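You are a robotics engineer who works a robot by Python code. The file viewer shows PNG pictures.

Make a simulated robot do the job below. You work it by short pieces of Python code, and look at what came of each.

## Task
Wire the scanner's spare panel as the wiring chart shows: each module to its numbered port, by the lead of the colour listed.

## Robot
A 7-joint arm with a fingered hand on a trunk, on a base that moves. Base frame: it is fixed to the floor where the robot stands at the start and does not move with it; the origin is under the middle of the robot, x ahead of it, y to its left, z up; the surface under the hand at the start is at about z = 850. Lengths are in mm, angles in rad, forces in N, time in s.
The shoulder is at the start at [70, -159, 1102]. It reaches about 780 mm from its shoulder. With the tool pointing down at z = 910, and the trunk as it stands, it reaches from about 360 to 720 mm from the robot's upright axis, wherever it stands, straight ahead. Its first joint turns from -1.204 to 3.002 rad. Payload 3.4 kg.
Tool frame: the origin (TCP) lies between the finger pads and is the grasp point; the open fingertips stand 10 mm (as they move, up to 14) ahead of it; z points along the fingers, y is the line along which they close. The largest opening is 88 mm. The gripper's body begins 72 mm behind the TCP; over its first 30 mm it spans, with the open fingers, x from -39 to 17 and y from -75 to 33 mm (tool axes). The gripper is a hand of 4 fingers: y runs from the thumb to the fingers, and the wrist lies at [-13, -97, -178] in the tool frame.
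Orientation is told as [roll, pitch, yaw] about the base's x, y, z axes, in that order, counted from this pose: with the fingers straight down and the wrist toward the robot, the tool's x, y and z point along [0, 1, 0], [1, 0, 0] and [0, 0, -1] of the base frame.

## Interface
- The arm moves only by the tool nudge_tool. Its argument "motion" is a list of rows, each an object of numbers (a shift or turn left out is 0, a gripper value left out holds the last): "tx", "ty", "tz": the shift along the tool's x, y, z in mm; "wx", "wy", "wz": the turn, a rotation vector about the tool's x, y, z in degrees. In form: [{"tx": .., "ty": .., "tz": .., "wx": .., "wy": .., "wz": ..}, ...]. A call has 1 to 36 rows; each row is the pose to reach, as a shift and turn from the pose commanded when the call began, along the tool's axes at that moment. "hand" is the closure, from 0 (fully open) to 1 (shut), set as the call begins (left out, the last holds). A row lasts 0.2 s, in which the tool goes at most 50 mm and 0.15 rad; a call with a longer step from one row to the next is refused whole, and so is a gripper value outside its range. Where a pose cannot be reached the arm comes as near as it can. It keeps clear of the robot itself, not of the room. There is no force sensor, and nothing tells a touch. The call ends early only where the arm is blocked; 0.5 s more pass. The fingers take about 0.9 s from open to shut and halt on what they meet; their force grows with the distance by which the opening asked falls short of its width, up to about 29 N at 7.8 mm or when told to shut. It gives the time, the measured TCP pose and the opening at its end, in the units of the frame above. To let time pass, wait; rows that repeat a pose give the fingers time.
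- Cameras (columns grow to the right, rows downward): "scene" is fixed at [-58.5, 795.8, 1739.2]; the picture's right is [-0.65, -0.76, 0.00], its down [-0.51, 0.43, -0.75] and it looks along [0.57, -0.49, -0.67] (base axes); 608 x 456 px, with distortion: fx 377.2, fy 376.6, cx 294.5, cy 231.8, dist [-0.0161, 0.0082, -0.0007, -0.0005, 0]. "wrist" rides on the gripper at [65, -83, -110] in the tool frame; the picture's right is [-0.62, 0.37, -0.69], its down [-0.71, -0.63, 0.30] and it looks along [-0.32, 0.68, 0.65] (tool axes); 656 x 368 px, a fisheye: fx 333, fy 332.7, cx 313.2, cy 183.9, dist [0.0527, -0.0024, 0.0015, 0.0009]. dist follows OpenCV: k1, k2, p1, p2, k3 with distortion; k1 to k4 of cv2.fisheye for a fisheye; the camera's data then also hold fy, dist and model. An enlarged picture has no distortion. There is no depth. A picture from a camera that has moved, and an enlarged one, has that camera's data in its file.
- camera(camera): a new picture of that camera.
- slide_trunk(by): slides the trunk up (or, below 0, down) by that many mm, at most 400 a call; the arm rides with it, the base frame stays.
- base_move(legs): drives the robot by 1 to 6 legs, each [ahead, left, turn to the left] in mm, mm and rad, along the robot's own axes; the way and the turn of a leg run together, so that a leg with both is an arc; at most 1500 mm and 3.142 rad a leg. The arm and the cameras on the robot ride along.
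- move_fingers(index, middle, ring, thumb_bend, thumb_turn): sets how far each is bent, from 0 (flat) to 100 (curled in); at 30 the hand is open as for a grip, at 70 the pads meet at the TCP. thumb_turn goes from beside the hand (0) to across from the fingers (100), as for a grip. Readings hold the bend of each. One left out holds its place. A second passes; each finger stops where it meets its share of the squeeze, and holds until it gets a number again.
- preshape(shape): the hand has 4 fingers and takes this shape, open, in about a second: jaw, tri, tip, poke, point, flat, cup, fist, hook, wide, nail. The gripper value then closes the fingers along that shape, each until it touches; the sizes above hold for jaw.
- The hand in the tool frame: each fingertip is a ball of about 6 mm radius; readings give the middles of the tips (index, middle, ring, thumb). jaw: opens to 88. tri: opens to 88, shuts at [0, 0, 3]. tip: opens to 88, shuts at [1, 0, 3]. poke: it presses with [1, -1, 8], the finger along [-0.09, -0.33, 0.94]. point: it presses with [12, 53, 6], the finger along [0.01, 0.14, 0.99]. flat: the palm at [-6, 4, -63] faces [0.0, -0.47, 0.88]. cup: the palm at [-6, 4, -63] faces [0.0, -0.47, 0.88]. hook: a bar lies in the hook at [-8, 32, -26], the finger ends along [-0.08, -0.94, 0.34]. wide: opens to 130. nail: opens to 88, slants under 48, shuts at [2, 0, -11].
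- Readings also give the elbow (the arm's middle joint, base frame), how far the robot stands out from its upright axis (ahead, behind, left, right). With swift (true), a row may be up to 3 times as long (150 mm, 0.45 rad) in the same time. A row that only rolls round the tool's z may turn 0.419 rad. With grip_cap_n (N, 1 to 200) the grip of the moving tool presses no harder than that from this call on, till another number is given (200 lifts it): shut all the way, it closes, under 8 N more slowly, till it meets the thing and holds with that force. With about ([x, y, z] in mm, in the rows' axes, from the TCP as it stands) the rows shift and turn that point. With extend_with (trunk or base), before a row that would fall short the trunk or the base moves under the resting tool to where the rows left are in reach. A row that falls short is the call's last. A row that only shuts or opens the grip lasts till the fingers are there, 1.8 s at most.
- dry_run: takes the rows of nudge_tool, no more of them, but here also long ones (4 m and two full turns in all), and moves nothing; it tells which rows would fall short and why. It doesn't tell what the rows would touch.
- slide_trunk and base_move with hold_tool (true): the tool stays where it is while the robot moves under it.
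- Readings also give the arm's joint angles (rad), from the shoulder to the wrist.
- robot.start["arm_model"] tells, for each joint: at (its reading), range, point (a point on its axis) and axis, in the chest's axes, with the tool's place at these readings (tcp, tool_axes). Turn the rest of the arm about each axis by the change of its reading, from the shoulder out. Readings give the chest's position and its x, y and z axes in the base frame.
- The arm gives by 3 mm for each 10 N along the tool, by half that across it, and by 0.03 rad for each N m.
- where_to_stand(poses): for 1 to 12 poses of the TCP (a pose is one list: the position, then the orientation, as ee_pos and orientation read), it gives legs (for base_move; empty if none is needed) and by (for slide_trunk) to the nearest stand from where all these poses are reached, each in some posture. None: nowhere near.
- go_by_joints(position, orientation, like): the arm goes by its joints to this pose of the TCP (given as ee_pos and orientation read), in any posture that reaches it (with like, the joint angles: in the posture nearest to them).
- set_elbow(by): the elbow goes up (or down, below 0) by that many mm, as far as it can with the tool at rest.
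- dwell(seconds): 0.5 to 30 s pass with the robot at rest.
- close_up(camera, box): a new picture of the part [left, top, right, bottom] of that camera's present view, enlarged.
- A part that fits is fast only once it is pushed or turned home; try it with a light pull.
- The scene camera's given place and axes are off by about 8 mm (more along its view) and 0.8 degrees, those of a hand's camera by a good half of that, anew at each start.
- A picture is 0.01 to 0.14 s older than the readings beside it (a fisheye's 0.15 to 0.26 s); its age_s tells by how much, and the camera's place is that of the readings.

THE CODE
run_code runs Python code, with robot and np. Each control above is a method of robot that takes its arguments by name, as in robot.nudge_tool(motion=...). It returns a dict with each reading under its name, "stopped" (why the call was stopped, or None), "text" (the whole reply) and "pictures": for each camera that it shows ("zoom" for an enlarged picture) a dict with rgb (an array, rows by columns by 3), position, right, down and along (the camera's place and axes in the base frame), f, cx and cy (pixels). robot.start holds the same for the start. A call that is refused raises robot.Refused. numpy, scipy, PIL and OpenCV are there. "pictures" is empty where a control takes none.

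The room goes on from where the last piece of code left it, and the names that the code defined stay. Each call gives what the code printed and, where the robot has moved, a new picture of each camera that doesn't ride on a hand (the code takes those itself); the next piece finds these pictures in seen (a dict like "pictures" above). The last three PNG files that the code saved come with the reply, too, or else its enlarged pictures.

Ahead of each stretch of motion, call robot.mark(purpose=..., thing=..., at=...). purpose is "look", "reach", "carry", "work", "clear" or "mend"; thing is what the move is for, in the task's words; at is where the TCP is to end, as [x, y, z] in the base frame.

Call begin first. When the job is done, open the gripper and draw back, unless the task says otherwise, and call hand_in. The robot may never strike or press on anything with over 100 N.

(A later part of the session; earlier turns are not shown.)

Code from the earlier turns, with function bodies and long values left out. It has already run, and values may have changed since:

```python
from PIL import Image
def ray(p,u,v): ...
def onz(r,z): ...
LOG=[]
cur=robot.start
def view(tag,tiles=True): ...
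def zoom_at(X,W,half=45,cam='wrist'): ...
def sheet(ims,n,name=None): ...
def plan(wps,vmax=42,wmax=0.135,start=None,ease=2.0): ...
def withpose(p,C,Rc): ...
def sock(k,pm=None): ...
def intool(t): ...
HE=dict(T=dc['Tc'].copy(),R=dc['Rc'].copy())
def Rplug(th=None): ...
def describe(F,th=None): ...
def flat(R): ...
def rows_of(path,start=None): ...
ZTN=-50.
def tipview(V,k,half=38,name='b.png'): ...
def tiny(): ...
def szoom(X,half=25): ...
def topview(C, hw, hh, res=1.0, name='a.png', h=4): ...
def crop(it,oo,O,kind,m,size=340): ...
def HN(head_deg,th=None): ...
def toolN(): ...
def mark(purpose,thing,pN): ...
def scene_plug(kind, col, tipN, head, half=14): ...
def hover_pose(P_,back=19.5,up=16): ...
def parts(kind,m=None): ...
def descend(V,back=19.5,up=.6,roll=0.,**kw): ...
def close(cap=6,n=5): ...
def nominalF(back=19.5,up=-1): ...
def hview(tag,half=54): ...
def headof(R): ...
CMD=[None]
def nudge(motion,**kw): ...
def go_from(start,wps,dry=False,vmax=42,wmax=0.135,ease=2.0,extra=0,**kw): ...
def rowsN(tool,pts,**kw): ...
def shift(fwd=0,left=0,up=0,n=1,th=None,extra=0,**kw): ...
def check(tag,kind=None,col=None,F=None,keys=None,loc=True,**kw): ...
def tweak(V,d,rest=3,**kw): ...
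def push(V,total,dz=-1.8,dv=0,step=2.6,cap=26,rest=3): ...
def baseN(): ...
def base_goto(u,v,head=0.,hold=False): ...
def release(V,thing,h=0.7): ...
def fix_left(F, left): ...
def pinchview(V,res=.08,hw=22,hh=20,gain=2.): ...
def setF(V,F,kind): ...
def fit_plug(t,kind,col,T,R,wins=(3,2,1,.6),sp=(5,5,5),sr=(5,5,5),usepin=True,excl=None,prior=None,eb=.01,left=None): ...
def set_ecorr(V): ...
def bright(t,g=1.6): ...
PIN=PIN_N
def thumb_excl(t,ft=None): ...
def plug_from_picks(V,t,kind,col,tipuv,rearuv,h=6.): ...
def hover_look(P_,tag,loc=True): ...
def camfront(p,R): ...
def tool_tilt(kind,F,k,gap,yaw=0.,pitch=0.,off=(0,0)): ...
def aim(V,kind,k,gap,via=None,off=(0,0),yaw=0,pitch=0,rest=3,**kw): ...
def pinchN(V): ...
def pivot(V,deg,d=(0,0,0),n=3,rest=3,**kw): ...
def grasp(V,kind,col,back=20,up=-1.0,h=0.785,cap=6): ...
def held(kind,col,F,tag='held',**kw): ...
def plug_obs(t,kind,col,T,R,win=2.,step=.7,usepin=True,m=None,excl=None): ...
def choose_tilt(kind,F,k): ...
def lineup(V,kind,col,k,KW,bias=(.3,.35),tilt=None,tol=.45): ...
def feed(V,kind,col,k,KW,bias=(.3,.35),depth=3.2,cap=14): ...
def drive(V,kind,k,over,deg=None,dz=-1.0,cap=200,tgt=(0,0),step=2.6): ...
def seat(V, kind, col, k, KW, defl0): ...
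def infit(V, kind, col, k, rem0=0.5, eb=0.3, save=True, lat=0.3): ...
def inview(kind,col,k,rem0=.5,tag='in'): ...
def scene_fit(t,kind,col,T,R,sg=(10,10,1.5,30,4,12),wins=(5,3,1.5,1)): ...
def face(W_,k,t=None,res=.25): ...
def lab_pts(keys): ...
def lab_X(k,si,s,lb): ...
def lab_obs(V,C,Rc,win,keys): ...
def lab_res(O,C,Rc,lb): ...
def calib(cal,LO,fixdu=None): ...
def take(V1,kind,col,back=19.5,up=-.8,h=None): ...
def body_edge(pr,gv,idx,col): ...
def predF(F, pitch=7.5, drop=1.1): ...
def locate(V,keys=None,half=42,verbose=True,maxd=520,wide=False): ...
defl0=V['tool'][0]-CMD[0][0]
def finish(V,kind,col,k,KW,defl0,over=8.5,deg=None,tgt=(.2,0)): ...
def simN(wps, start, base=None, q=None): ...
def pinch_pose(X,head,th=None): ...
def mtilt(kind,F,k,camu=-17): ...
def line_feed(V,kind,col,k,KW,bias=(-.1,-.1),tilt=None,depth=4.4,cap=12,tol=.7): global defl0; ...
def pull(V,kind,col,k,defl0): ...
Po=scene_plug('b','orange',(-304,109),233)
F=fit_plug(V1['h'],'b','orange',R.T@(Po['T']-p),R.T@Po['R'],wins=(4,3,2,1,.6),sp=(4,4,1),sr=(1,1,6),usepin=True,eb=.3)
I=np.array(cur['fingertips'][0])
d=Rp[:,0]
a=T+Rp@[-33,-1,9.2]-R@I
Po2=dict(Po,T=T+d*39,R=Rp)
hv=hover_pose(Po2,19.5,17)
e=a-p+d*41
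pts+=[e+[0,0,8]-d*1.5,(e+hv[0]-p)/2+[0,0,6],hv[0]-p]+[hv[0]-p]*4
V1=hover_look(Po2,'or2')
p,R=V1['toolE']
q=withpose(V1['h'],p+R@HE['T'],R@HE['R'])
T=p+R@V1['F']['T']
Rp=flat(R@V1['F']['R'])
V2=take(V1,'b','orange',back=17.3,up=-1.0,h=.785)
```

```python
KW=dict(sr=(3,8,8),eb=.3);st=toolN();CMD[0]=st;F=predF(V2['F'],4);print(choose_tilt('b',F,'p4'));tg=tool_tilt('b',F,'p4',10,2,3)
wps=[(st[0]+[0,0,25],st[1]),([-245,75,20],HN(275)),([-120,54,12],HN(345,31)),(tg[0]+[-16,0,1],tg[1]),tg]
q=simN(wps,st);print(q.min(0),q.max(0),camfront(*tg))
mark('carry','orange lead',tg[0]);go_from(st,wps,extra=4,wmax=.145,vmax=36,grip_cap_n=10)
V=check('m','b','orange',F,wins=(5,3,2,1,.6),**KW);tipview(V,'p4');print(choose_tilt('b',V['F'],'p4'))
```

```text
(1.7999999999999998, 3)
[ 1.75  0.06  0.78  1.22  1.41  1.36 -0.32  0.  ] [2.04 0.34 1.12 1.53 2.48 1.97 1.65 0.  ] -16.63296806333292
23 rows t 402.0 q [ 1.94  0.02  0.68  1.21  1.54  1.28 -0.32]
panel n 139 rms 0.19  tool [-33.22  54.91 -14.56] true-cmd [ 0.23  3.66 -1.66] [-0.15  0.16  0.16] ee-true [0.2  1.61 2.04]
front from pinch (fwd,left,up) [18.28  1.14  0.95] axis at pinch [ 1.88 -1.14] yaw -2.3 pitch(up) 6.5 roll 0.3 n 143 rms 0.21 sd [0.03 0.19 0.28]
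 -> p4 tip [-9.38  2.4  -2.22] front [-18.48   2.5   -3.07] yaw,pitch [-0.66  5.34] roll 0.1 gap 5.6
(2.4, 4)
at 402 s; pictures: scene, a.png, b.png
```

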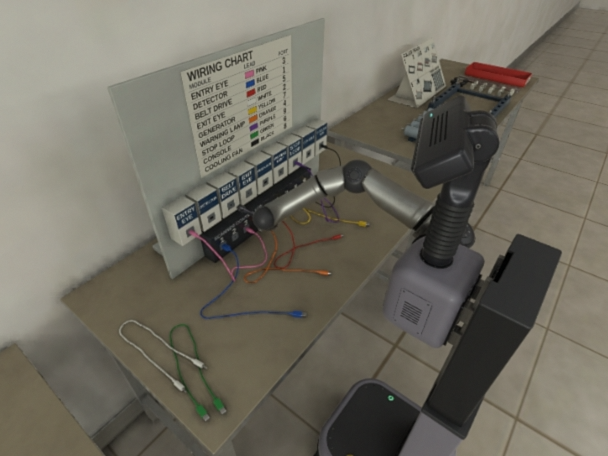

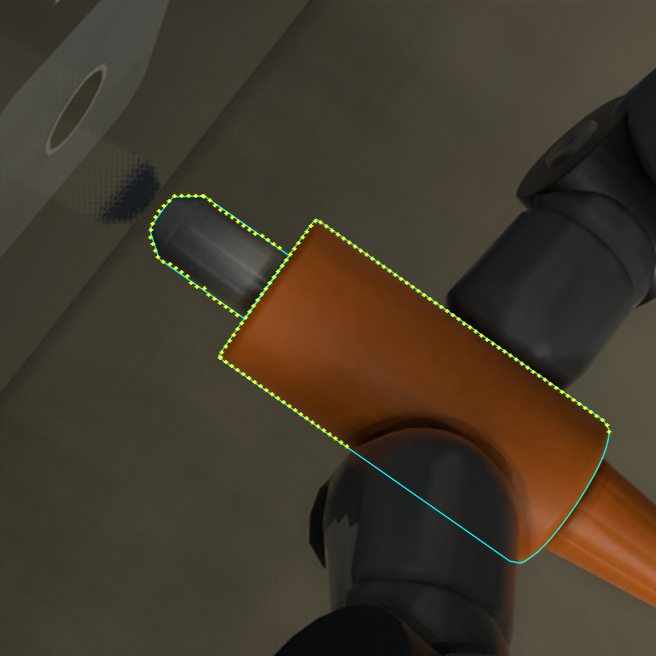

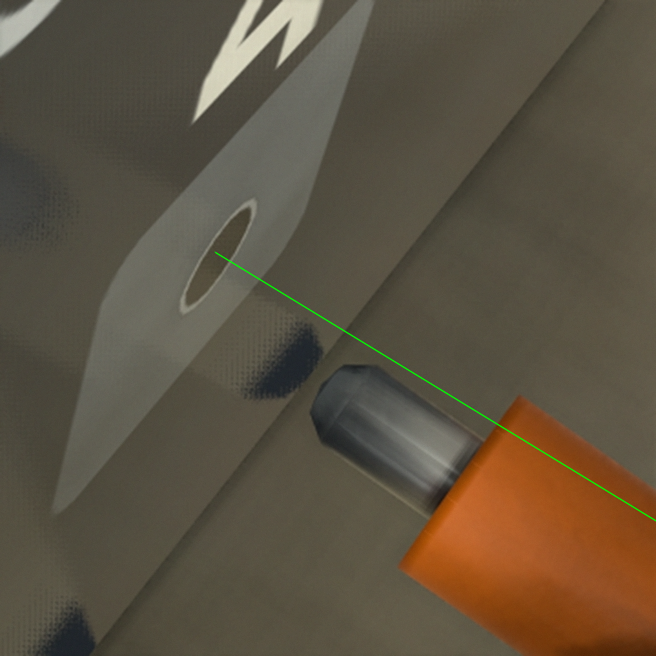

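```python
V,ok=line_feed(V,'b','orange','p4',KW,bias=(0,0),tilt=(1.5,4.5),depth=3.8,tol=.9);print(ok)
if ok: V,ok=finish(V,'b','orange','p4',KW,defl0,over=8.5)
tipview(V,'p4');pass
```

```text
tilt 1.5 4.5
6 rows t 403.9 q [ 1.94  0.04  0.68  1.19  1.53  1.25 -0.38]
panel n 128 rms 0.22  tool [-25.53  51.75 -11.35] true-cmd [ 1.16  3.84 -1.18] [-0.18 -0.14  0.26] ee-true [0.11 0.82 2.43]
front from pinch (fwd,left,up) [18.33  1.3   1.07] axis at pinch [ 1.91 -1.13] yaw -1.9 pitch(up) 6.8 roll 0.2 n 144 rms 0.12 sd [0.02 0.21 0.31]
 -> p4 tip [-1.62  0.43  0.93] front [-10.71   0.11   0.12] yaw,pitch [2.03 5.13] roll -0.1 gap 5.6
panel n 132 rms 0.19  tool [-25.72  50.23 -10.6 ] true-cmd [1.35 2.75 0.51] [-0.21 -0.14  0.24] ee-true [0.96 1.5  1.68]
front from pinch (fwd,left,up) [18.32  1.35  1.17] axis at pinch [ 1.96 -1.05] yaw -1.9 pitch(up) 6.9 roll 0.2 n 143 rms 0.16 sd [0.02 0.22 0.33]
 -> p4 tip [-1.82 -1.03  1.81] front [-10.91  -1.35   0.98] yaw,pitch [2.  5.2] roll -0.1 gap 5.6
panel n 133 rms 0.15  tool [-26.5   51.27 -13.63] true-cmd [ 0.76  2.75 -0.73] [-0.26 -0.14  0.22] ee-true [0.99 1.92 1.51]
front from pinch (fwd,left,up) [18.33  1.35  1.09] axis at pinch [ 1.94 -1.09] yaw -1.8 pitch(up) 6.8 roll 0.2 n 143 rms 0.15 sd [0.02 0.22 0.33]
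 -> p4 tip [-2.58  0.02 -1.33] front [-11.67  -0.31  -2.14] yaw,pitch [2.07 5.07] roll -0.2 gap 5.6
False
at 406 s; pictures: scene, a.png, b.png
```

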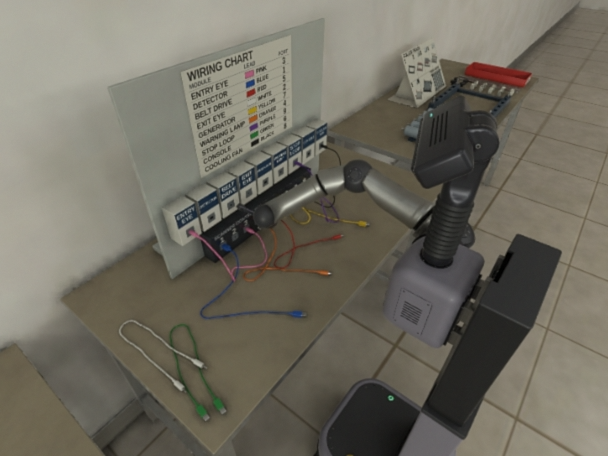

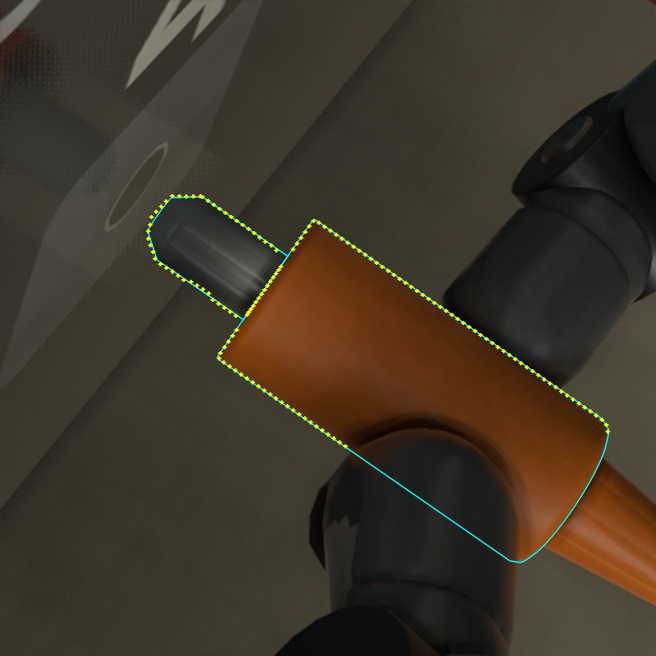

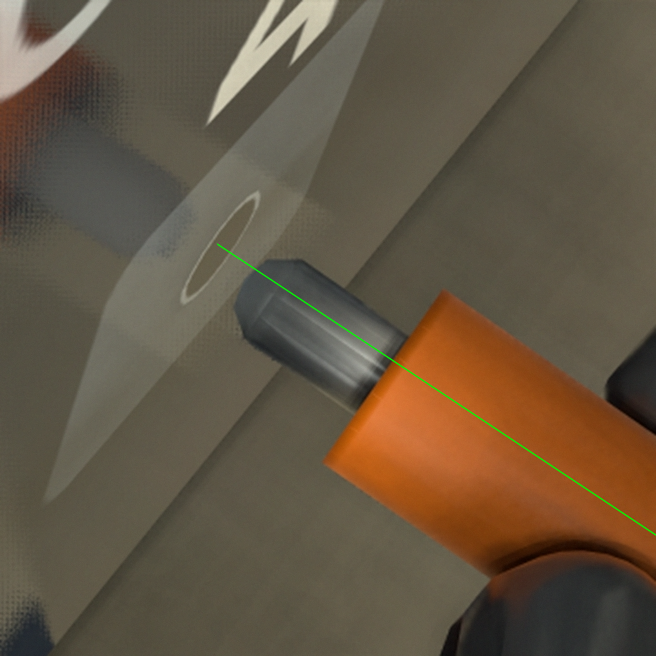

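```python
defl0=np.array([1.0,3.1,-.5])
V=feed(V,'b','orange','p4',KW,bias=(-.25,-.2),depth=3.6,cap=12);tipview(V,'p4');pass
```

```text
panel n 119 rms 0.21  tool [-21.56  50.54 -12.53] true-cmd [-0.48  2.32 -0.54] [-0.35 -0.21  0.21] ee-true [-0.02  1.31  1.31]
front from pinch (fwd,left,up) [17.49  1.29  0.44] axis at pinch [ 1.5  -0.99] yaw -0.7 pitch(up) 4.7 roll 0.1 n 113 rms 0.11 sd [0.05 0.26 0.37]
 -> p4 tip [ 1.5  -0.64 -1.17] front [-7.61 -1.15 -1.65] yaw,pitch [3.19 3.01] roll -0.3 gap 5.6
pinch [-25.    -2.12  -2.57] camfront -6.5
at 408 s; pictures: scene, a.png, b.png
```

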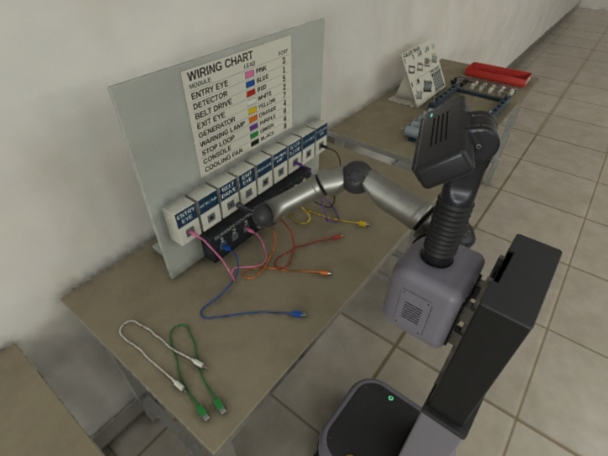

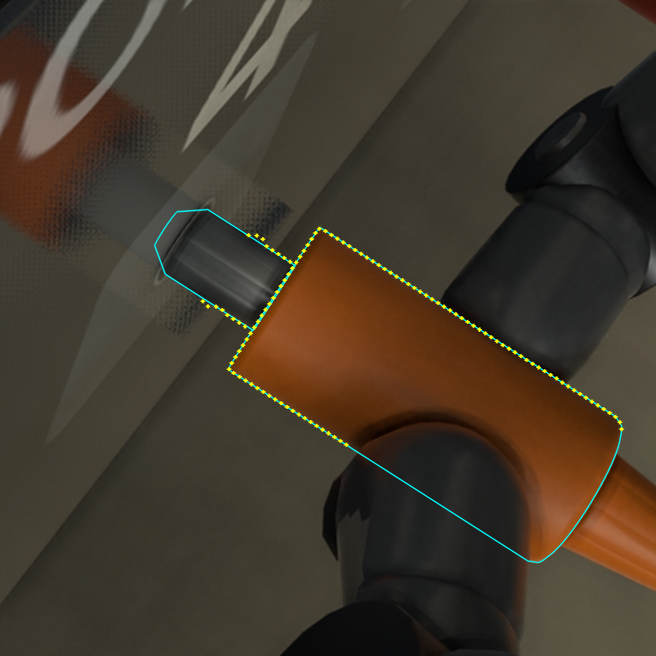

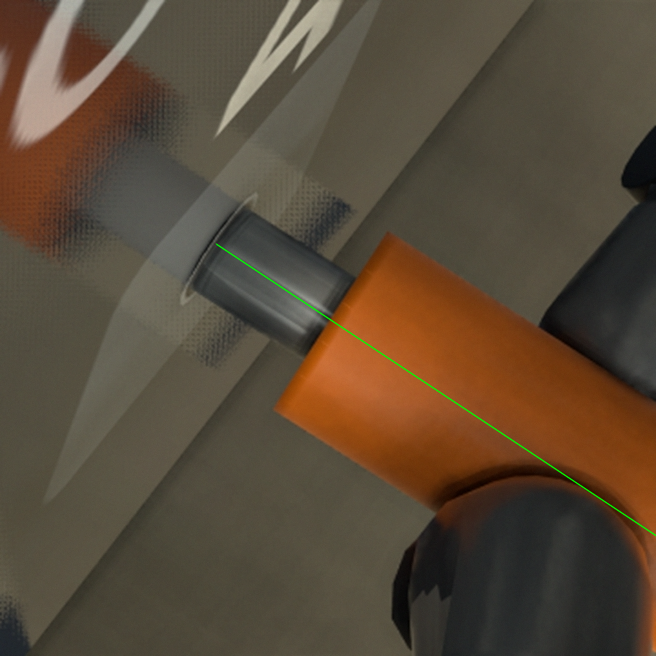

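```python
Fg=drive(V,'b','p4',8.0,tgt=(-.1,-.4));V=inview('b','orange','p4',1.0);print('defl',V['tool'][0]-CMD[0][0]-defl0,cur['finger_gap'],camfront(*V['tool']));tipview(V,'p4');pass
```

```text
pivot 4.2 push 15.6
panel n 111 rms 0.24  tool [-11.58  52.07 -10.91] true-cmd [-6.85  1.84 -0.31] [-0.22  0.13 -0.2 ] ee-true [0.04 2.39 1.49]
in in-socket fit: front [-0.51 -0.27 -0.21] yaw,pitch [ 1.71 -0.05] n 90 rms 0.32 eb -0.56 fwd 15.3
defl [-7.85 -1.26  0.19] 4.6 -4.8133114010091065
at 411 s; pictures: scene, a.png, b.png
```

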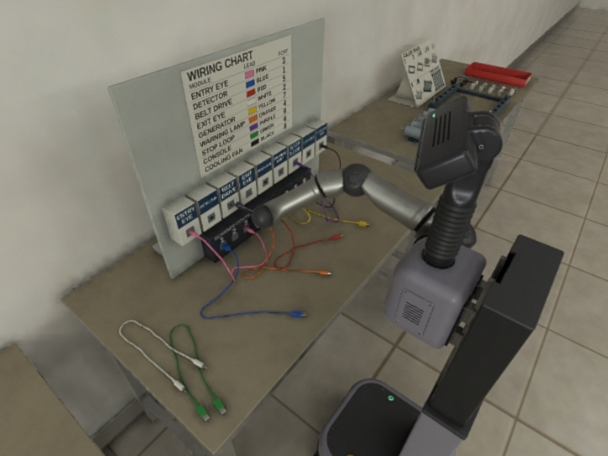

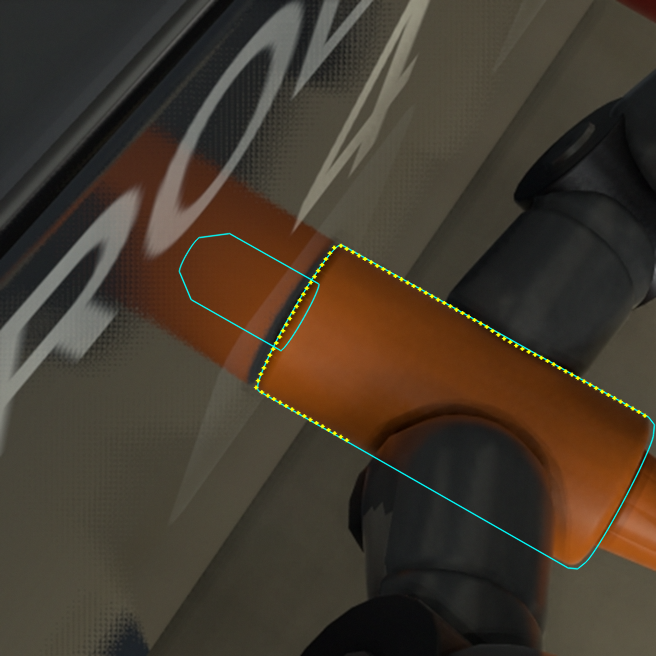

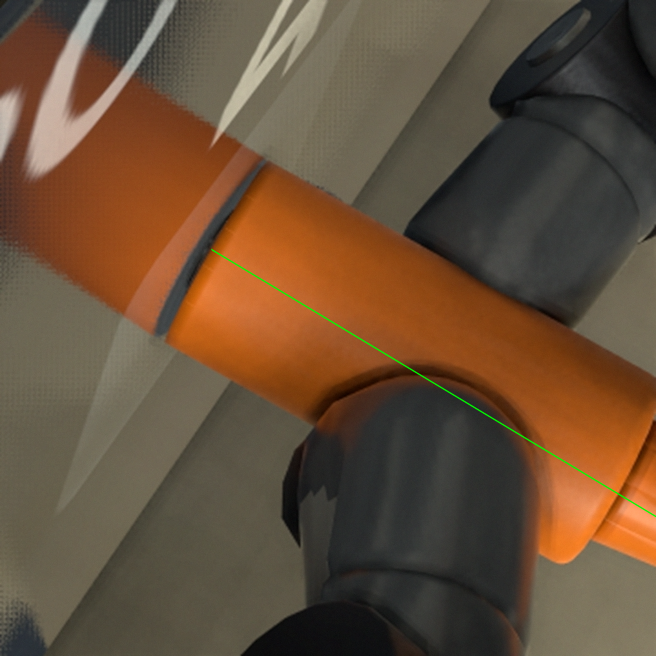

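```python
def press_more(V,kind,col,k,d=1.8,lat=None):
    c=pinchN(V)-sock(k);lat=np.array([0,np.clip(-c[1],-1,1),np.clip(-c[2],-1,1)*.5-.1*d]) if lat is None else np.array([0,*lat])
    pts=[lat+[d*.5,0,0],lat+[d,0,0]];rowsN(V['tool'],pts+[pts[-1]]*3,grip_cap_n=200);V=inview(kind,col,k);print('defl',V['tool'][0]-CMD[0][0]-defl0,'camfront %.1f'%camfront(*V['tool']));return V
V=press_more(V,'b','orange','p4',1.8,(.9,0));im1=tipview(V,'p4',name=None)
if (V['front']-sock('p4'))[0]>-.35: V=pull(V,'b','orange','p4',defl0)
sheet([im1,tipview(V,'p4',name=None)],2,'a.png');Vp4=V
topview([-200,330],330,230,.65,'b.png',h=4);pass
```

```text
panel n 108 rms 0.24  tool [-10.52  52.56 -10.45] true-cmd [-7.58  1.43  0.14] [-0.21  0.04 -0.27] ee-true [1.35 2.06 1.13]
in in-socket fit: front [-0.33 -0.22 -0.2 ] yaw,pitch [ 1.63 -0.13] n 86 rms 0.31 eb -0.50 fwd 14.4
defl [-8.58 -1.67  0.64] camfront -3.9
panel n 112 rms 0.15  tool [-12.5   52.35 -10.22] true-cmd [ 3.01  2.95 -0.25] [-0.14 -0.04  0.03] ee-true [0.85 2.03 2.8 ]
pull in-socket fit: front [-0.44 -0.27 -0.19] yaw,pitch [1.84 0.24] n 94 rms 0.27 eb -0.37 fwd 16.3
after pull: gap 0.44 defl [ 2.01 -0.15  0.25]
at 413 s; pictures: scene, a.png, b.png
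```

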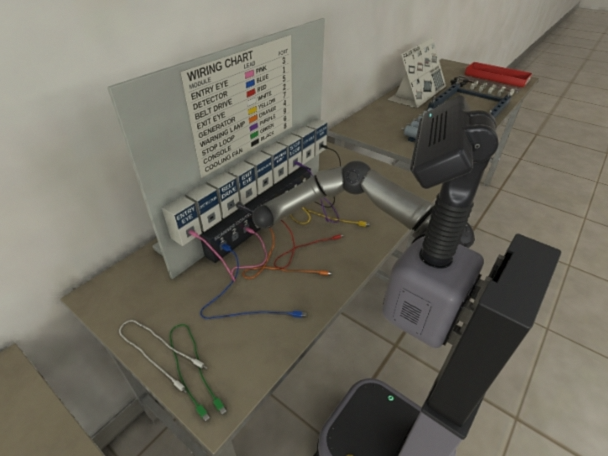

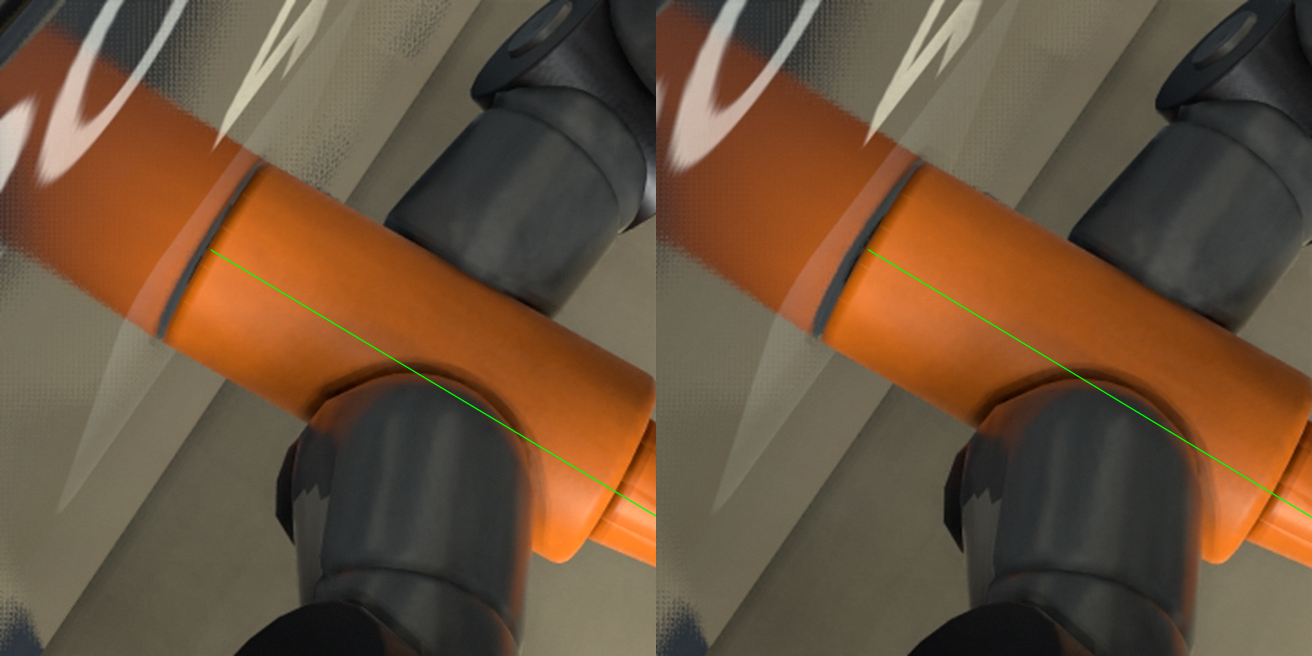

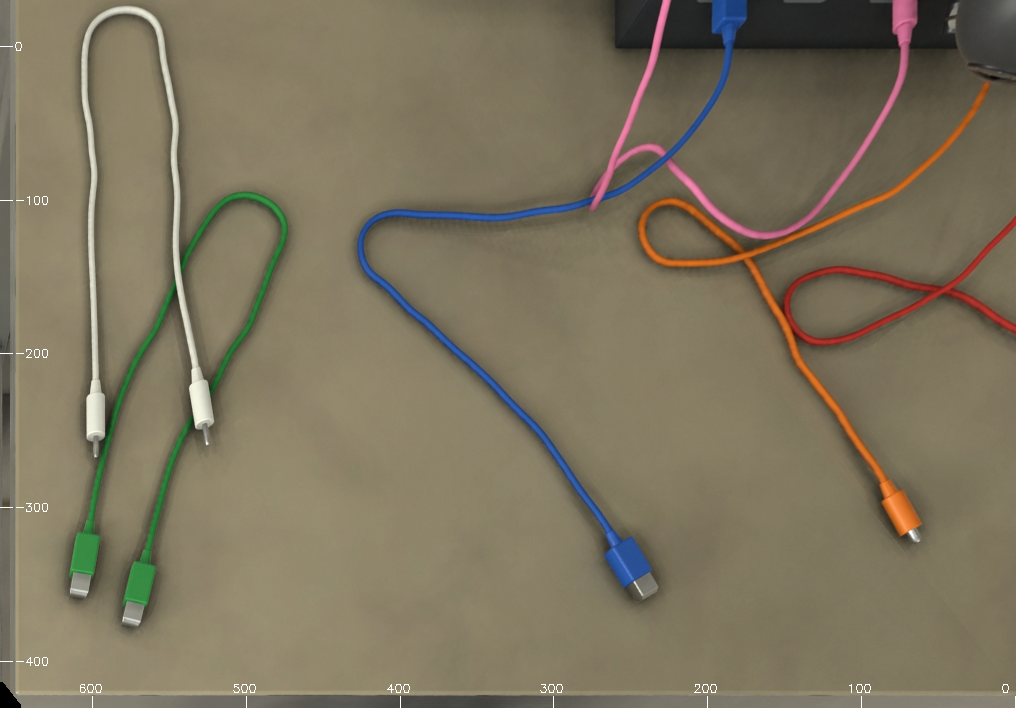

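```python
def other(V,kind,col,k,half=30,rem0=.3):
    q=withpose(V['W'],V['C'],V['Rc']);t=zoom_at(sock(k)+[-10,0,0],q,half)
    if t is None: return None
    p,R=V['tool'];F=fit_plug(t,kind,col,R.T@(sock(k)+[-rem0,0,0]-p),R.T,wins=(2,1.2,.8,.5),sp=(3,.3,.3),sr=(.7,.7,.7),usepin=False,eb=.3)
    print(k,col,p+R@F['T']-sock(k),(R@F['R'][:,0])[1:]*57.3,F['n'],round(F['rms'],2));return bright(t,1.7)
ims=[other(Vp4,'b','red','p5',26),other(Vp4,'u','yellow','p7',18)];sheet([i for i in ims if i is not None],2,'a.png');pass
```

```text
p5 red [-0.24 -0.12 -0.16] [-0.1   0.14] 67 0.11
p7 yellow [-0.3  -0.29 -0.18] [0.14 0.18] 148 0.15
at 413 s; pictures: a.png
```

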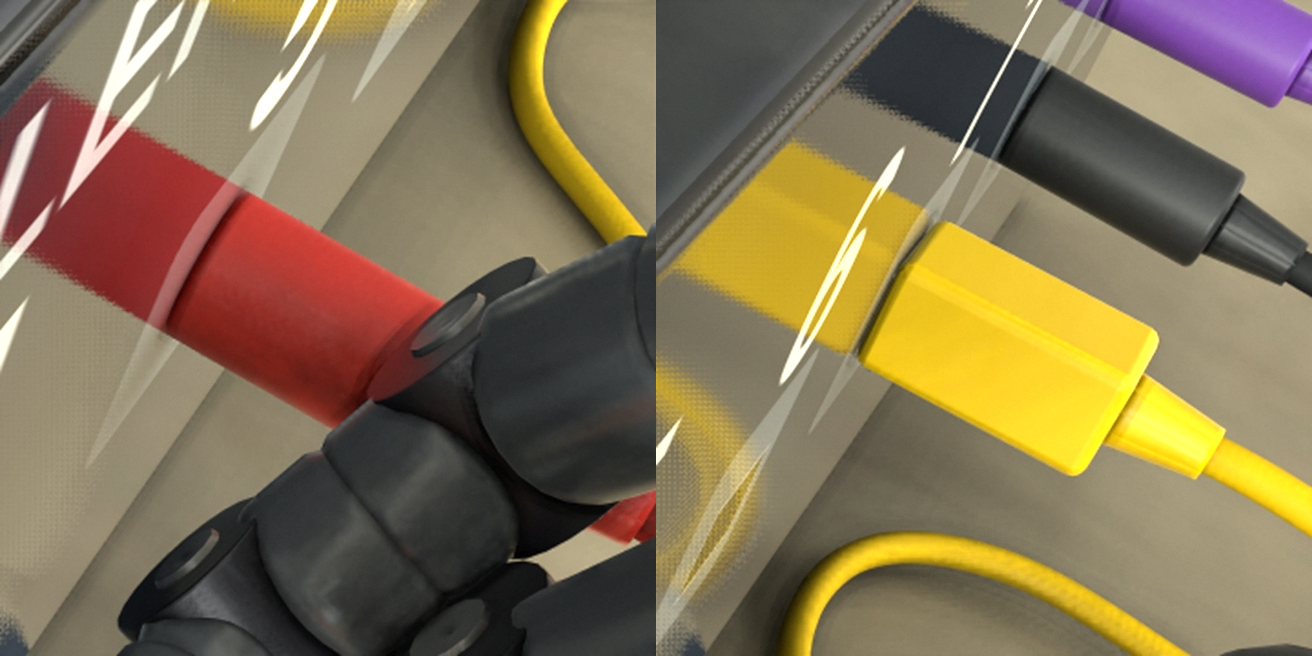

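```python
mark('clear','orange lead',Vp4['tool'][0]+[-10,0,16]);shift(0,0,0,hand=.68,extra=2)
V=inview('b','orange','p4',tag='free');tipview(V,'p4');Vp4=V
Pw=scene_plug('j','white',(-258,525),190);Image.fromarray(Pw['im']).save('c.png')
```

```text
panel n 118 rms 0.17  tool [-14.53  51.72 -10.51] true-cmd [ 0.98  2.32 -0.55] [-0.21  0.01  0.07] ee-true [1.44 1.5  2.49]
free in-socket fit: front [-0.38 -0.32 -0.42] yaw,pitch [2.02 1.43] n 131 rms 0.22 eb -0.60 fwd 18.4
white front [-246.66  527.81  -44.  ] head -170.8 n 73
at 415 s; pictures: scene, a.png, b.png, c.png
```

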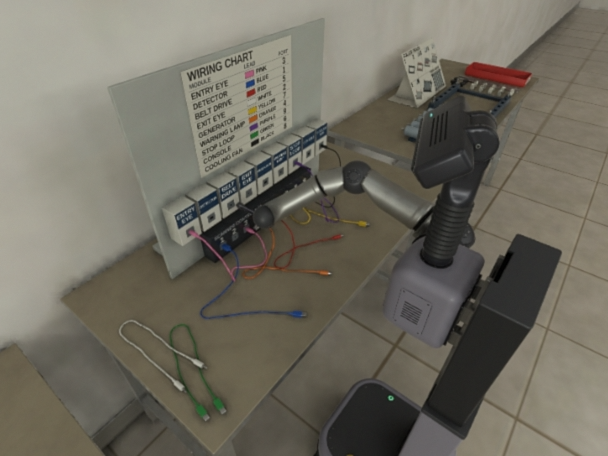

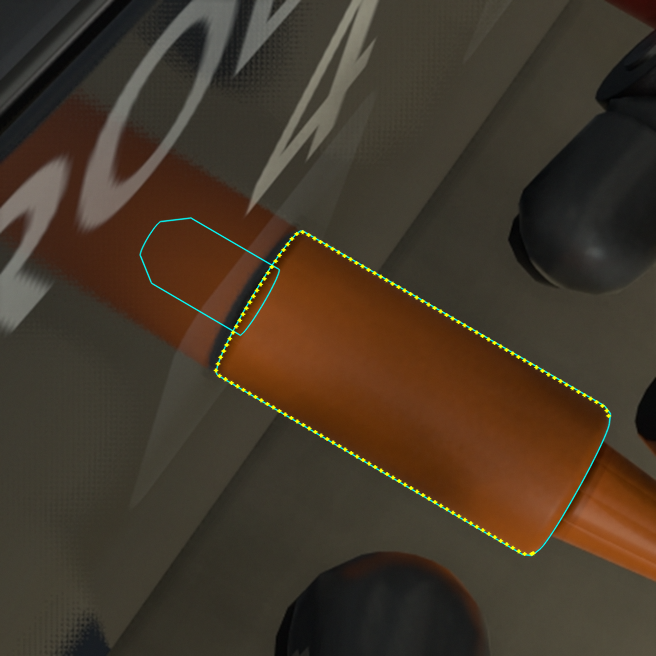

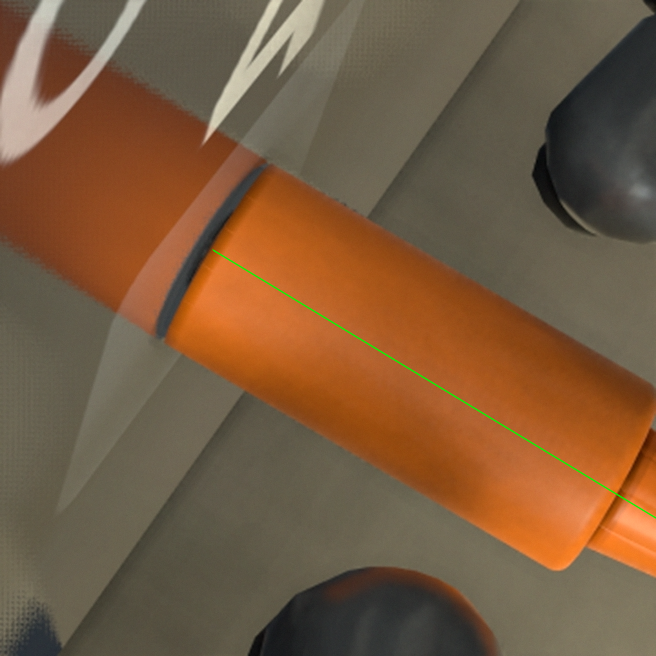

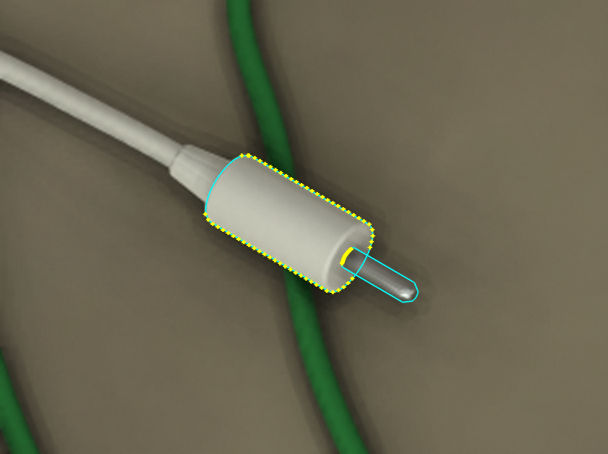

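```python
set_ecorr(Vp4);st=Vp4['tool'];CMD[0]=st
go_from(st,[(st[0]+[-9,0,22],st[1]),([-120,110,65],HN(-25)),([-265,215,60],HN(-100))],wmax=.145,vmax=45)
Pw['T'][2]=ZTN+9.5;Pw['T'][:2]+=np.array([-1.9,.9]);hv=hover_pose(Pw,19.5,16)
mark('reach','white lead',hv[0]);base_goto(-615,390)
st=toolN();wps=[(hv[0]+[0,-12,30],HN(-150)),hv];q=simN(wps,st);print(q.min(0),q.max(0))
go_from(st,wps,extra=4,wmax=.145,vmax=40)
V1=view('wh',False);V1['toolE']=toolN();p,R=V1['toolE'];V1['h']=zoom_at(PIN+Rplug()@[9,0,-14],intool(V1['W']),62)
F=fit_plug(V1['h'],'j','white',R.T@(Pw['T']-p),R.T@Pw['R'],wins=(5,3,2,1,.6),sp=(6,6,3),sr=(1,6,8),excl=thumb_excl(V1['h']),eb=.5);describe(F);Image.fromarray(F['im']).save('a.png');V1['F']=F;print(p+R@F['T'],R@F['R'][:,0],F['eb'])
```

```text
16 rows t 417.7 q [ 2.02 -0.37  0.74  0.9   2.51  2.01  0.64]
base (array([-618.56,  384.64]), np.float64(-0.011065678443380633)) tool [-168.5   417.99   63.19]
[ 1.44 -0.37  0.8   0.7   2.28  1.18  0.7   0.  ] [ 1.98  0.17  1.47  1.29  2.6   1.99  2.48 34.62]
19 rows t 420.1 q [ 2.02 -0.37  0.74  0.89  2.51  2.01  0.64]
front from pinch (fwd,left,up) [-129.48  -31.27 -115.19] axis at pinch [ 529.03 -114.66] yaw -103.0 pitch(up) -0.1 roll 0.2 n 0 rms 9.00 sd [6. 6. 3.]
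[-248.56  528.71  -40.5 ] [-0.99 -0.16  0.  ] 0.0
at 420 s; pictures: scene, a.png
```

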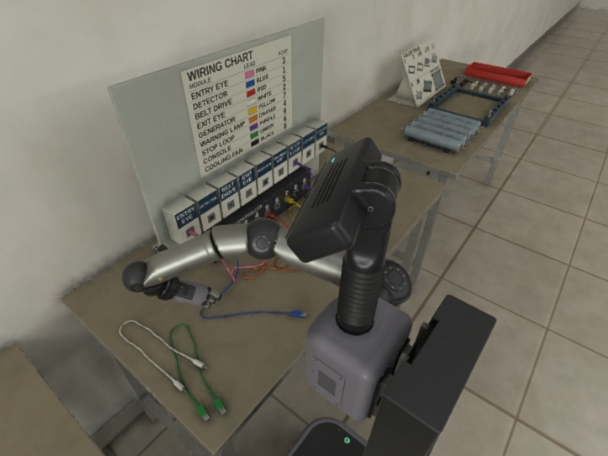

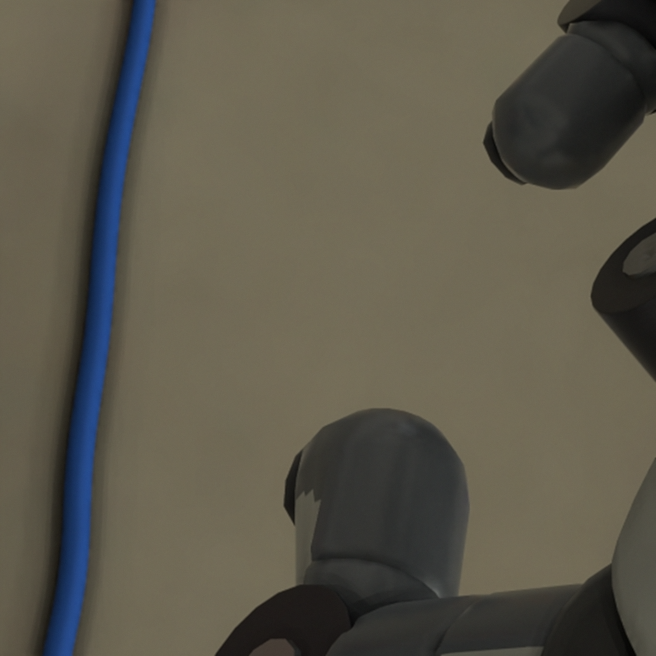

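```python
print(cur['text'][:400]);print(LOG[-3]['text'][:300]);st=toolN();print(st[0],headof(st[1]))
for w0 in (([-215,400,45],HN(-72)),([-230,390,40],HN(-75)),([-200,380,40],HN(-70))):
    wps=[w0,([-250,450,25],HN(-125)),(hv[0]+[0,-8,22],HN(-160)),hv];q=simN(wps,st);print(q.min(0),q.max(0));go_from(st,wps,dry=True,wmax=.145,vmax=40)
t=szoom([-40,320,110],25);Image.fromarray(bright(t,1.3)).save('a.png')
```

```text
t: 420.1
ee_pos: [566.5, 552.3, 965.1]
orientation: [0.502, 0.0, -2.565]
finger_gap: 29.3
shape: nail
bend: [66.0, 93.0, 95.0, 49.0, 100.0]
fingertips: [[0.8, 20.7, -9.9], [-6.4, -4.0, -40.2], [-20.5, -6.2, -47.0], [1.7, -20.7, -11.6]]
joint angles: [2.025, -0.37, 0.742, 0.894, 2.513, 2.011, 0.635]
elbow: [440.0, 449.2, 1193.6]
out of reach, approached as far as the arm can: row 1 (row 1: the arm 
t: 417.7
ee_pos: [559.5, 305.9, 965.0]
orientation: [0.502, 0.0, -2.562]
finger_gap: 29.3
shape: nail
bend: [66.0, 93.0, 95.0, 49.0, 100.0]
fingertips: [[0.8, 20.7, -9.9], [-6.4, -4.0, -40.2], [-20.5, -6.2, -47.0], [1.7, -20.7, -11.6]]
joint angles: [2.025, -0.37, 0.742, 0.895, 2.513, 2.009, 0.637]

[-169.13  416.78   63.29] -67.809860979074
[ 1.45 -0.29  0.86  1.    2.3   1.17  0.75  0.  ] [2.   0.17 1.45 1.29 2.49 1.99 2.47 4.55]
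16 every row is in reach
[ 1.45 -0.28  0.86  1.    2.3   1.17  0.75  0.  ] [2.   0.17 1.45 1.36 2.5  1.99 2.47 4.56]
16 every row is in reach
[ 1.45 -0.28  0.86  1.    2.3   1.17  0.73  0.  ] [2.   0.17 1.45 1.29 2.5  1.99 2.47 3.8 ]
16 every row is in reach
at 420 s; pictures: scene, a.png
```

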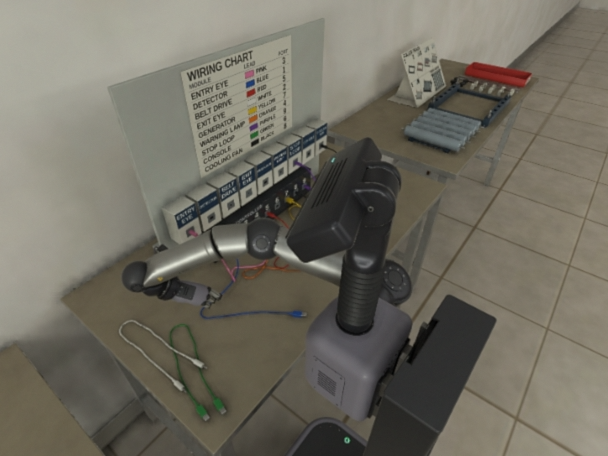

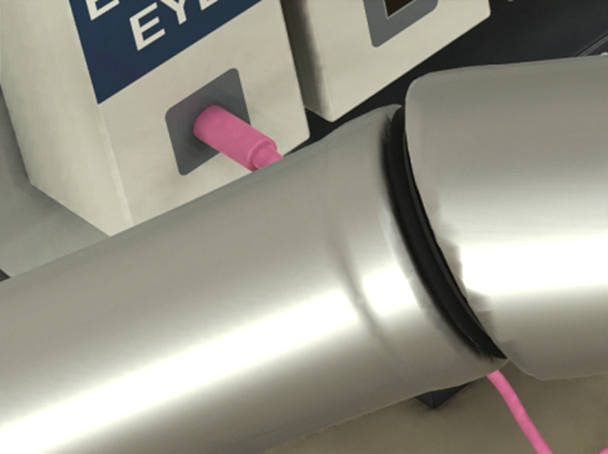

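```python
def goS(st,wps,**kw):
    k2={k:v for k,v in kw.items() if k in('vmax','wmax','ease')}
    r=robot.dry_run(motion=rows_of(plan(wps,k2.get('vmax',42),k2.get('wmax',.135),start=st,ease=k2.get('ease',2.)),st))
    if 'every row is in reach' not in r['text']: raise RuntimeError(r['text'][:500])
    r=go_from(st,wps,**kw)
    if 'out of reach' in r['text'] or r['stopped']: CMD[0]=toolN();raise RuntimeError('fell short '+r['text'][:700])
    return r
CMD[0]=st;wps=[([-215,405,45],HN(-76)),([-248,455,25],HN(-125)),(hv[0]+[0,-8,22],HN(-160)),hv]
goS(st,wps,extra=4,wmax=.145,vmax=40)
V1=view('wh',False);V1['toolE']=toolN();p,R=V1['toolE'];V1['h']=zoom_at(PIN+Rplug()@[9,0,-14],intool(V1['W']),62)
F=fit_plug(V1['h'],'j','white',R.T@(Pw['T']-p),R.T@Pw['R'],wins=(5,3,2,1,.6),sp=(6,6,3),sr=(1,6,8),excl=thumb_excl(V1['h']),eb=.5);describe(F);Image.fromarray(F['im']).save('a.png');V1['F']=F;print(p+R@F['T'],R@F['R'][:,0],F['eb'],p-CMD[0][0])
```

```text
19 rows t 424.0 q [1.58 0.12 1.26 1.26 2.52 1.1  2.36]
front from pinch (fwd,left,up) [ 20.68  -1.46 -17.92] axis at pinch [ -1.57 -17.51] yaw 0.3 pitch(up) -1.1 roll 0.1 n 158 rms 0.19 sd [0.06 0.29 0.48]
[-248.82  528.3   -42.54] [-0.99 -0.17 -0.02] 0.9560556485469902 [ 1.15 -1.66 -0.16]
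at 424 s; pictures: scene, a.png
```

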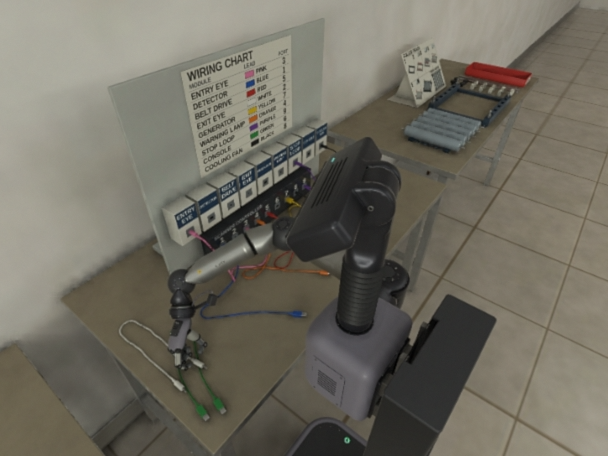

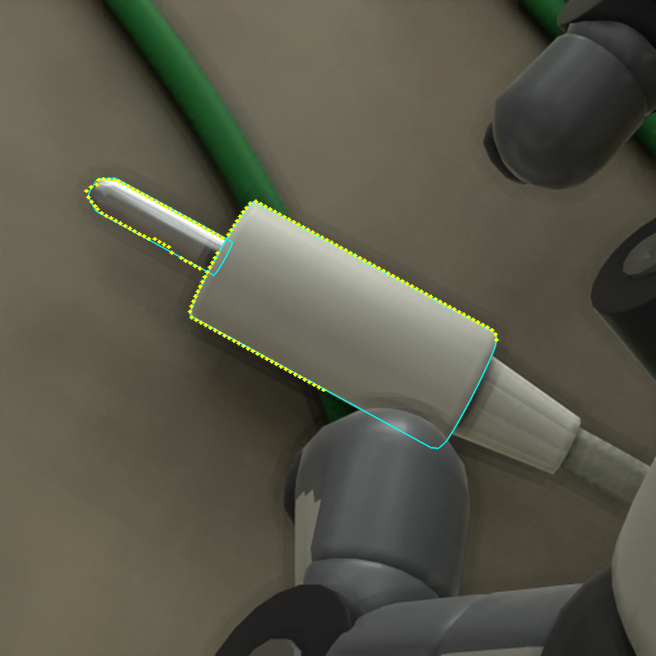

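```python
q=withpose(V1['h'],p+R@HE['T'],R@HE['R']);T=p+R@F['T'];Rp=flat(R@F['R'])
G_=np.array([Rp.T@(onz(ray(q,*uv),-48.3)-T) for uv in((135,10),(215,120),(262,200),(338,410))]);print(G_)
for eb in (.01,.3,1.5):
    F_=fit_plug(V1['h'],'j','white',F['T'],F['R'],wins=(2,1,.6),sp=(6,6,6),sr=(1,6,8),excl=thumb_excl(V1['h']),eb=eb);print(eb,p+R@F_['T'],F_['eb'],F_['rms'],(R@F_['R'])[:,0])
Image.fromarray(bright(zoom_at(PIN+Rplug()@[0,8,-17],intool(V1['W']),100),1.3)).save('a.png')
t=szoom([-235,528,ZTN+8],10);Image.fromarray(bright(t,1.3)).save('b.png')
```

```text
[[ 22.67 -24.71  -5.76]
 [  8.89 -17.31  -5.76]
 [  0.36 -11.56  -5.76]
 [-16.23   4.67  -5.76]]
0.01 [-248.45  527.29  -40.8 ] 0.0005800689454585074 0.26299095014033946 [-0.99 -0.15 -0.04]
0.3 [-248.65  527.78  -41.65] 0.47432738458857593 0.220393036159493 [-0.99 -0.16 -0.02]
1.5 [-248.95  528.8   -43.38] 1.434542858779951 0.13560739599226884 [-0.99 -0.16 -0.02]
at 424 s; pictures: a.png, b.png
```

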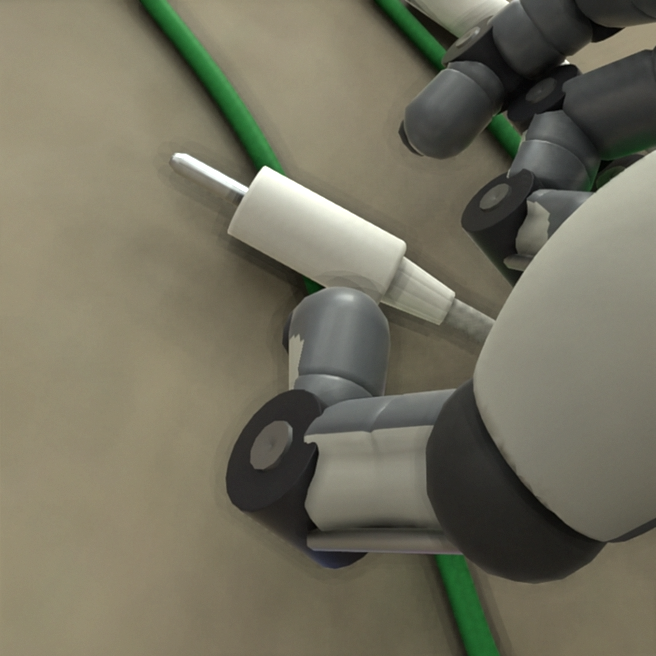

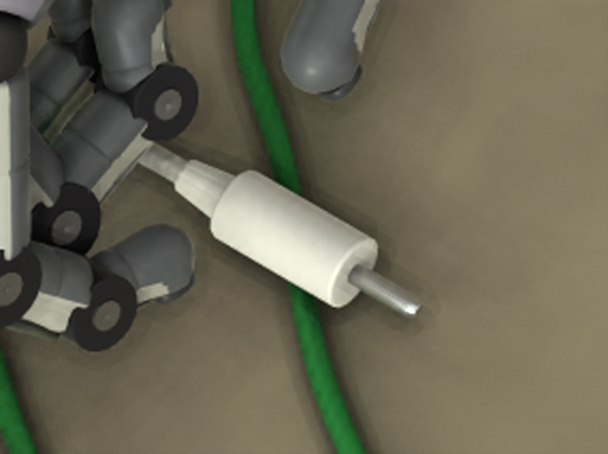

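```python
V1['F']=fit_plug(V1['h'],'j','white',F['T'],F['R'],wins=(2,1,.6),sp=(6,6,6),sr=(1,6,8),excl=thumb_excl(V1['h']),eb=.3)
V2=take(V1,'j','white',back=17,up=0.2,h=.785);print(toolN()[0]+toolN()[1]@PIN);Image.fromarray(bright(zoom_at(PIN+Rplug()@[0,4,-3],intool(V2['W']),90),1.3)).save('b.png')
```

```text
5 rows t 425.2 q [1.56 0.12 1.24 1.26 2.51 1.08 2.34]
front from pinch (fwd,left,up) [17.16  1.76 -1.28] axis at pinch [ 1.16 -0.93] yaw 2.0 pitch(up) -1.2 roll 0.0 n 151 rms 0.17 sd [0.04 0.22 0.33]
gap 8.0 [3.6, 7.2, -11.2] [3.1, -11.7, -11.9] read-cmd [-0.08  0.03 -0.86]
[-233.03  532.2   -41.77]
at 427 s; pictures: scene, a.png, b.png
```

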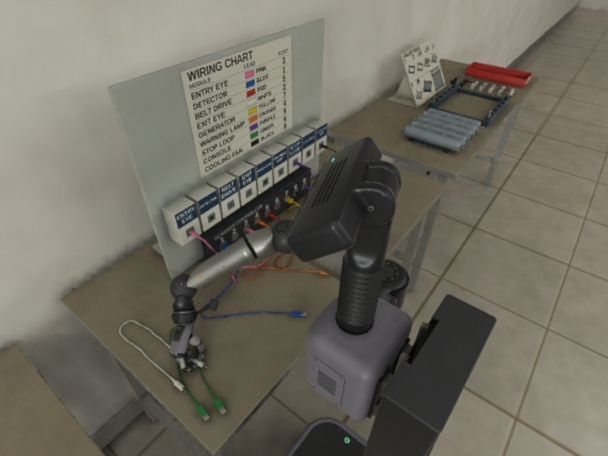

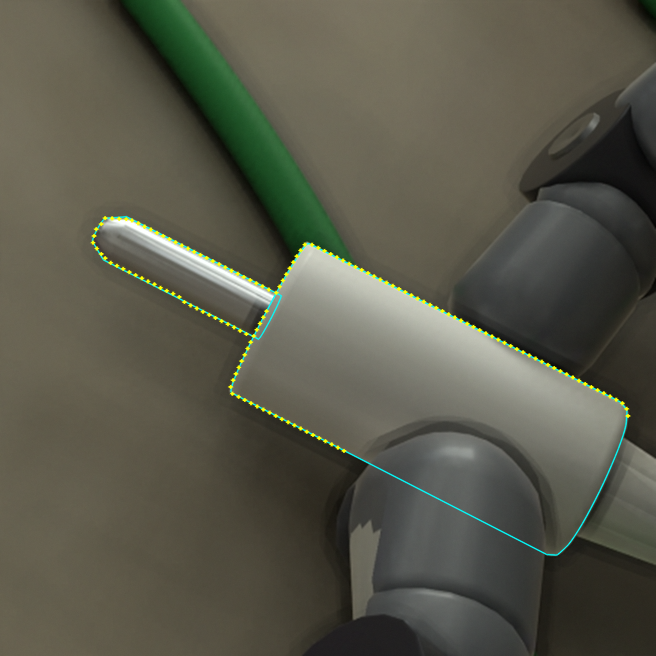

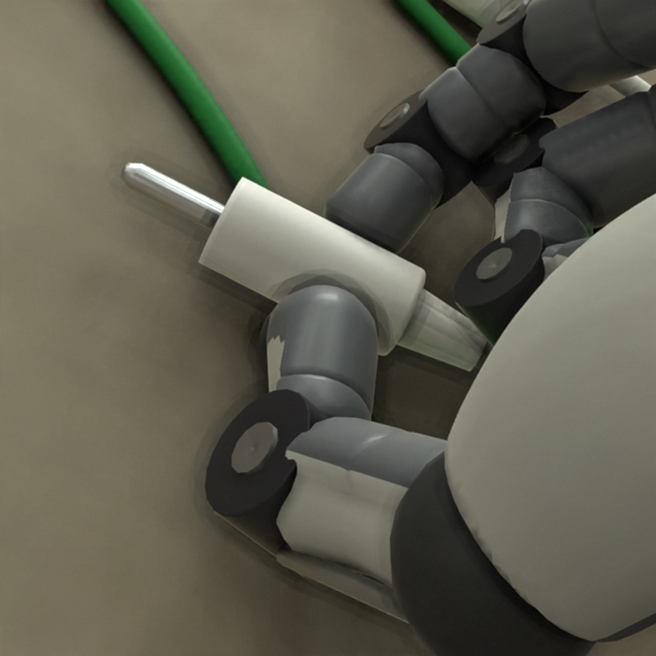

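```python
KW=dict(sr=(3,8,8),eb=1.0);st=toolN();CMD[0]=st;F=predF(V2['F'],5);tg=tool_tilt('j',F,'p2',10,2,3)
wps=[(st[0]+[0,0,25],st[1]),([-265,445,30],HN(215)),([-272,285,35],HN(272)),([-165,172,20],HN(340,31)),(tg[0]+[-20,0,1],tg[1]),tg]
q=simN(wps,st);print(q.min(0),q.max(0),camfront(*tg))
mark('carry','white lead',tg[0]);goS(st,wps,extra=4,wmax=.145,vmax=38,grip_cap_n=10)
V=check('m','j','white',F,wins=(5,3,2,1,.6),**KW);tipview(V,'p2');print(choose_tilt('j',V['F'],'p2'),V['F']['eb'])
```

```text
[ 1.53  0.14  0.54  1.29  1.28  1.1  -0.23  0.  ] [2.31 0.48 1.45 2.11 2.44 1.87 2.41 0.  ] -18.7327325929848
29 rows t 433.1 q [ 2.13  0.46  0.58  1.69  1.28  1.22 -0.24]
panel n 136 rms 0.42  tool [-35.23 159.7   -6.72] true-cmd [2.57 0.6  3.52] [ 0.01 -0.47 -0.04] ee-true [0.07 2.29 1.3 ]
front from pinch (fwd,left,up) [17.96  1.97 -0.24] axis at pinch [ 1.89 -1.86] yaw 0.3 pitch(up) 5.2 roll 0.0 n 151 rms 0.23 sd [0.03 0.38 0.58]
 -> p2 tip [-7.    0.45  4.39] front [-20.77   0.04   3.51] yaw,pitch [1.72 3.63] roll 0.1 gap 6.2
(1.2, 2) -0.6142951584539746
at 436 s; pictures: scene, a.png, b.png
```

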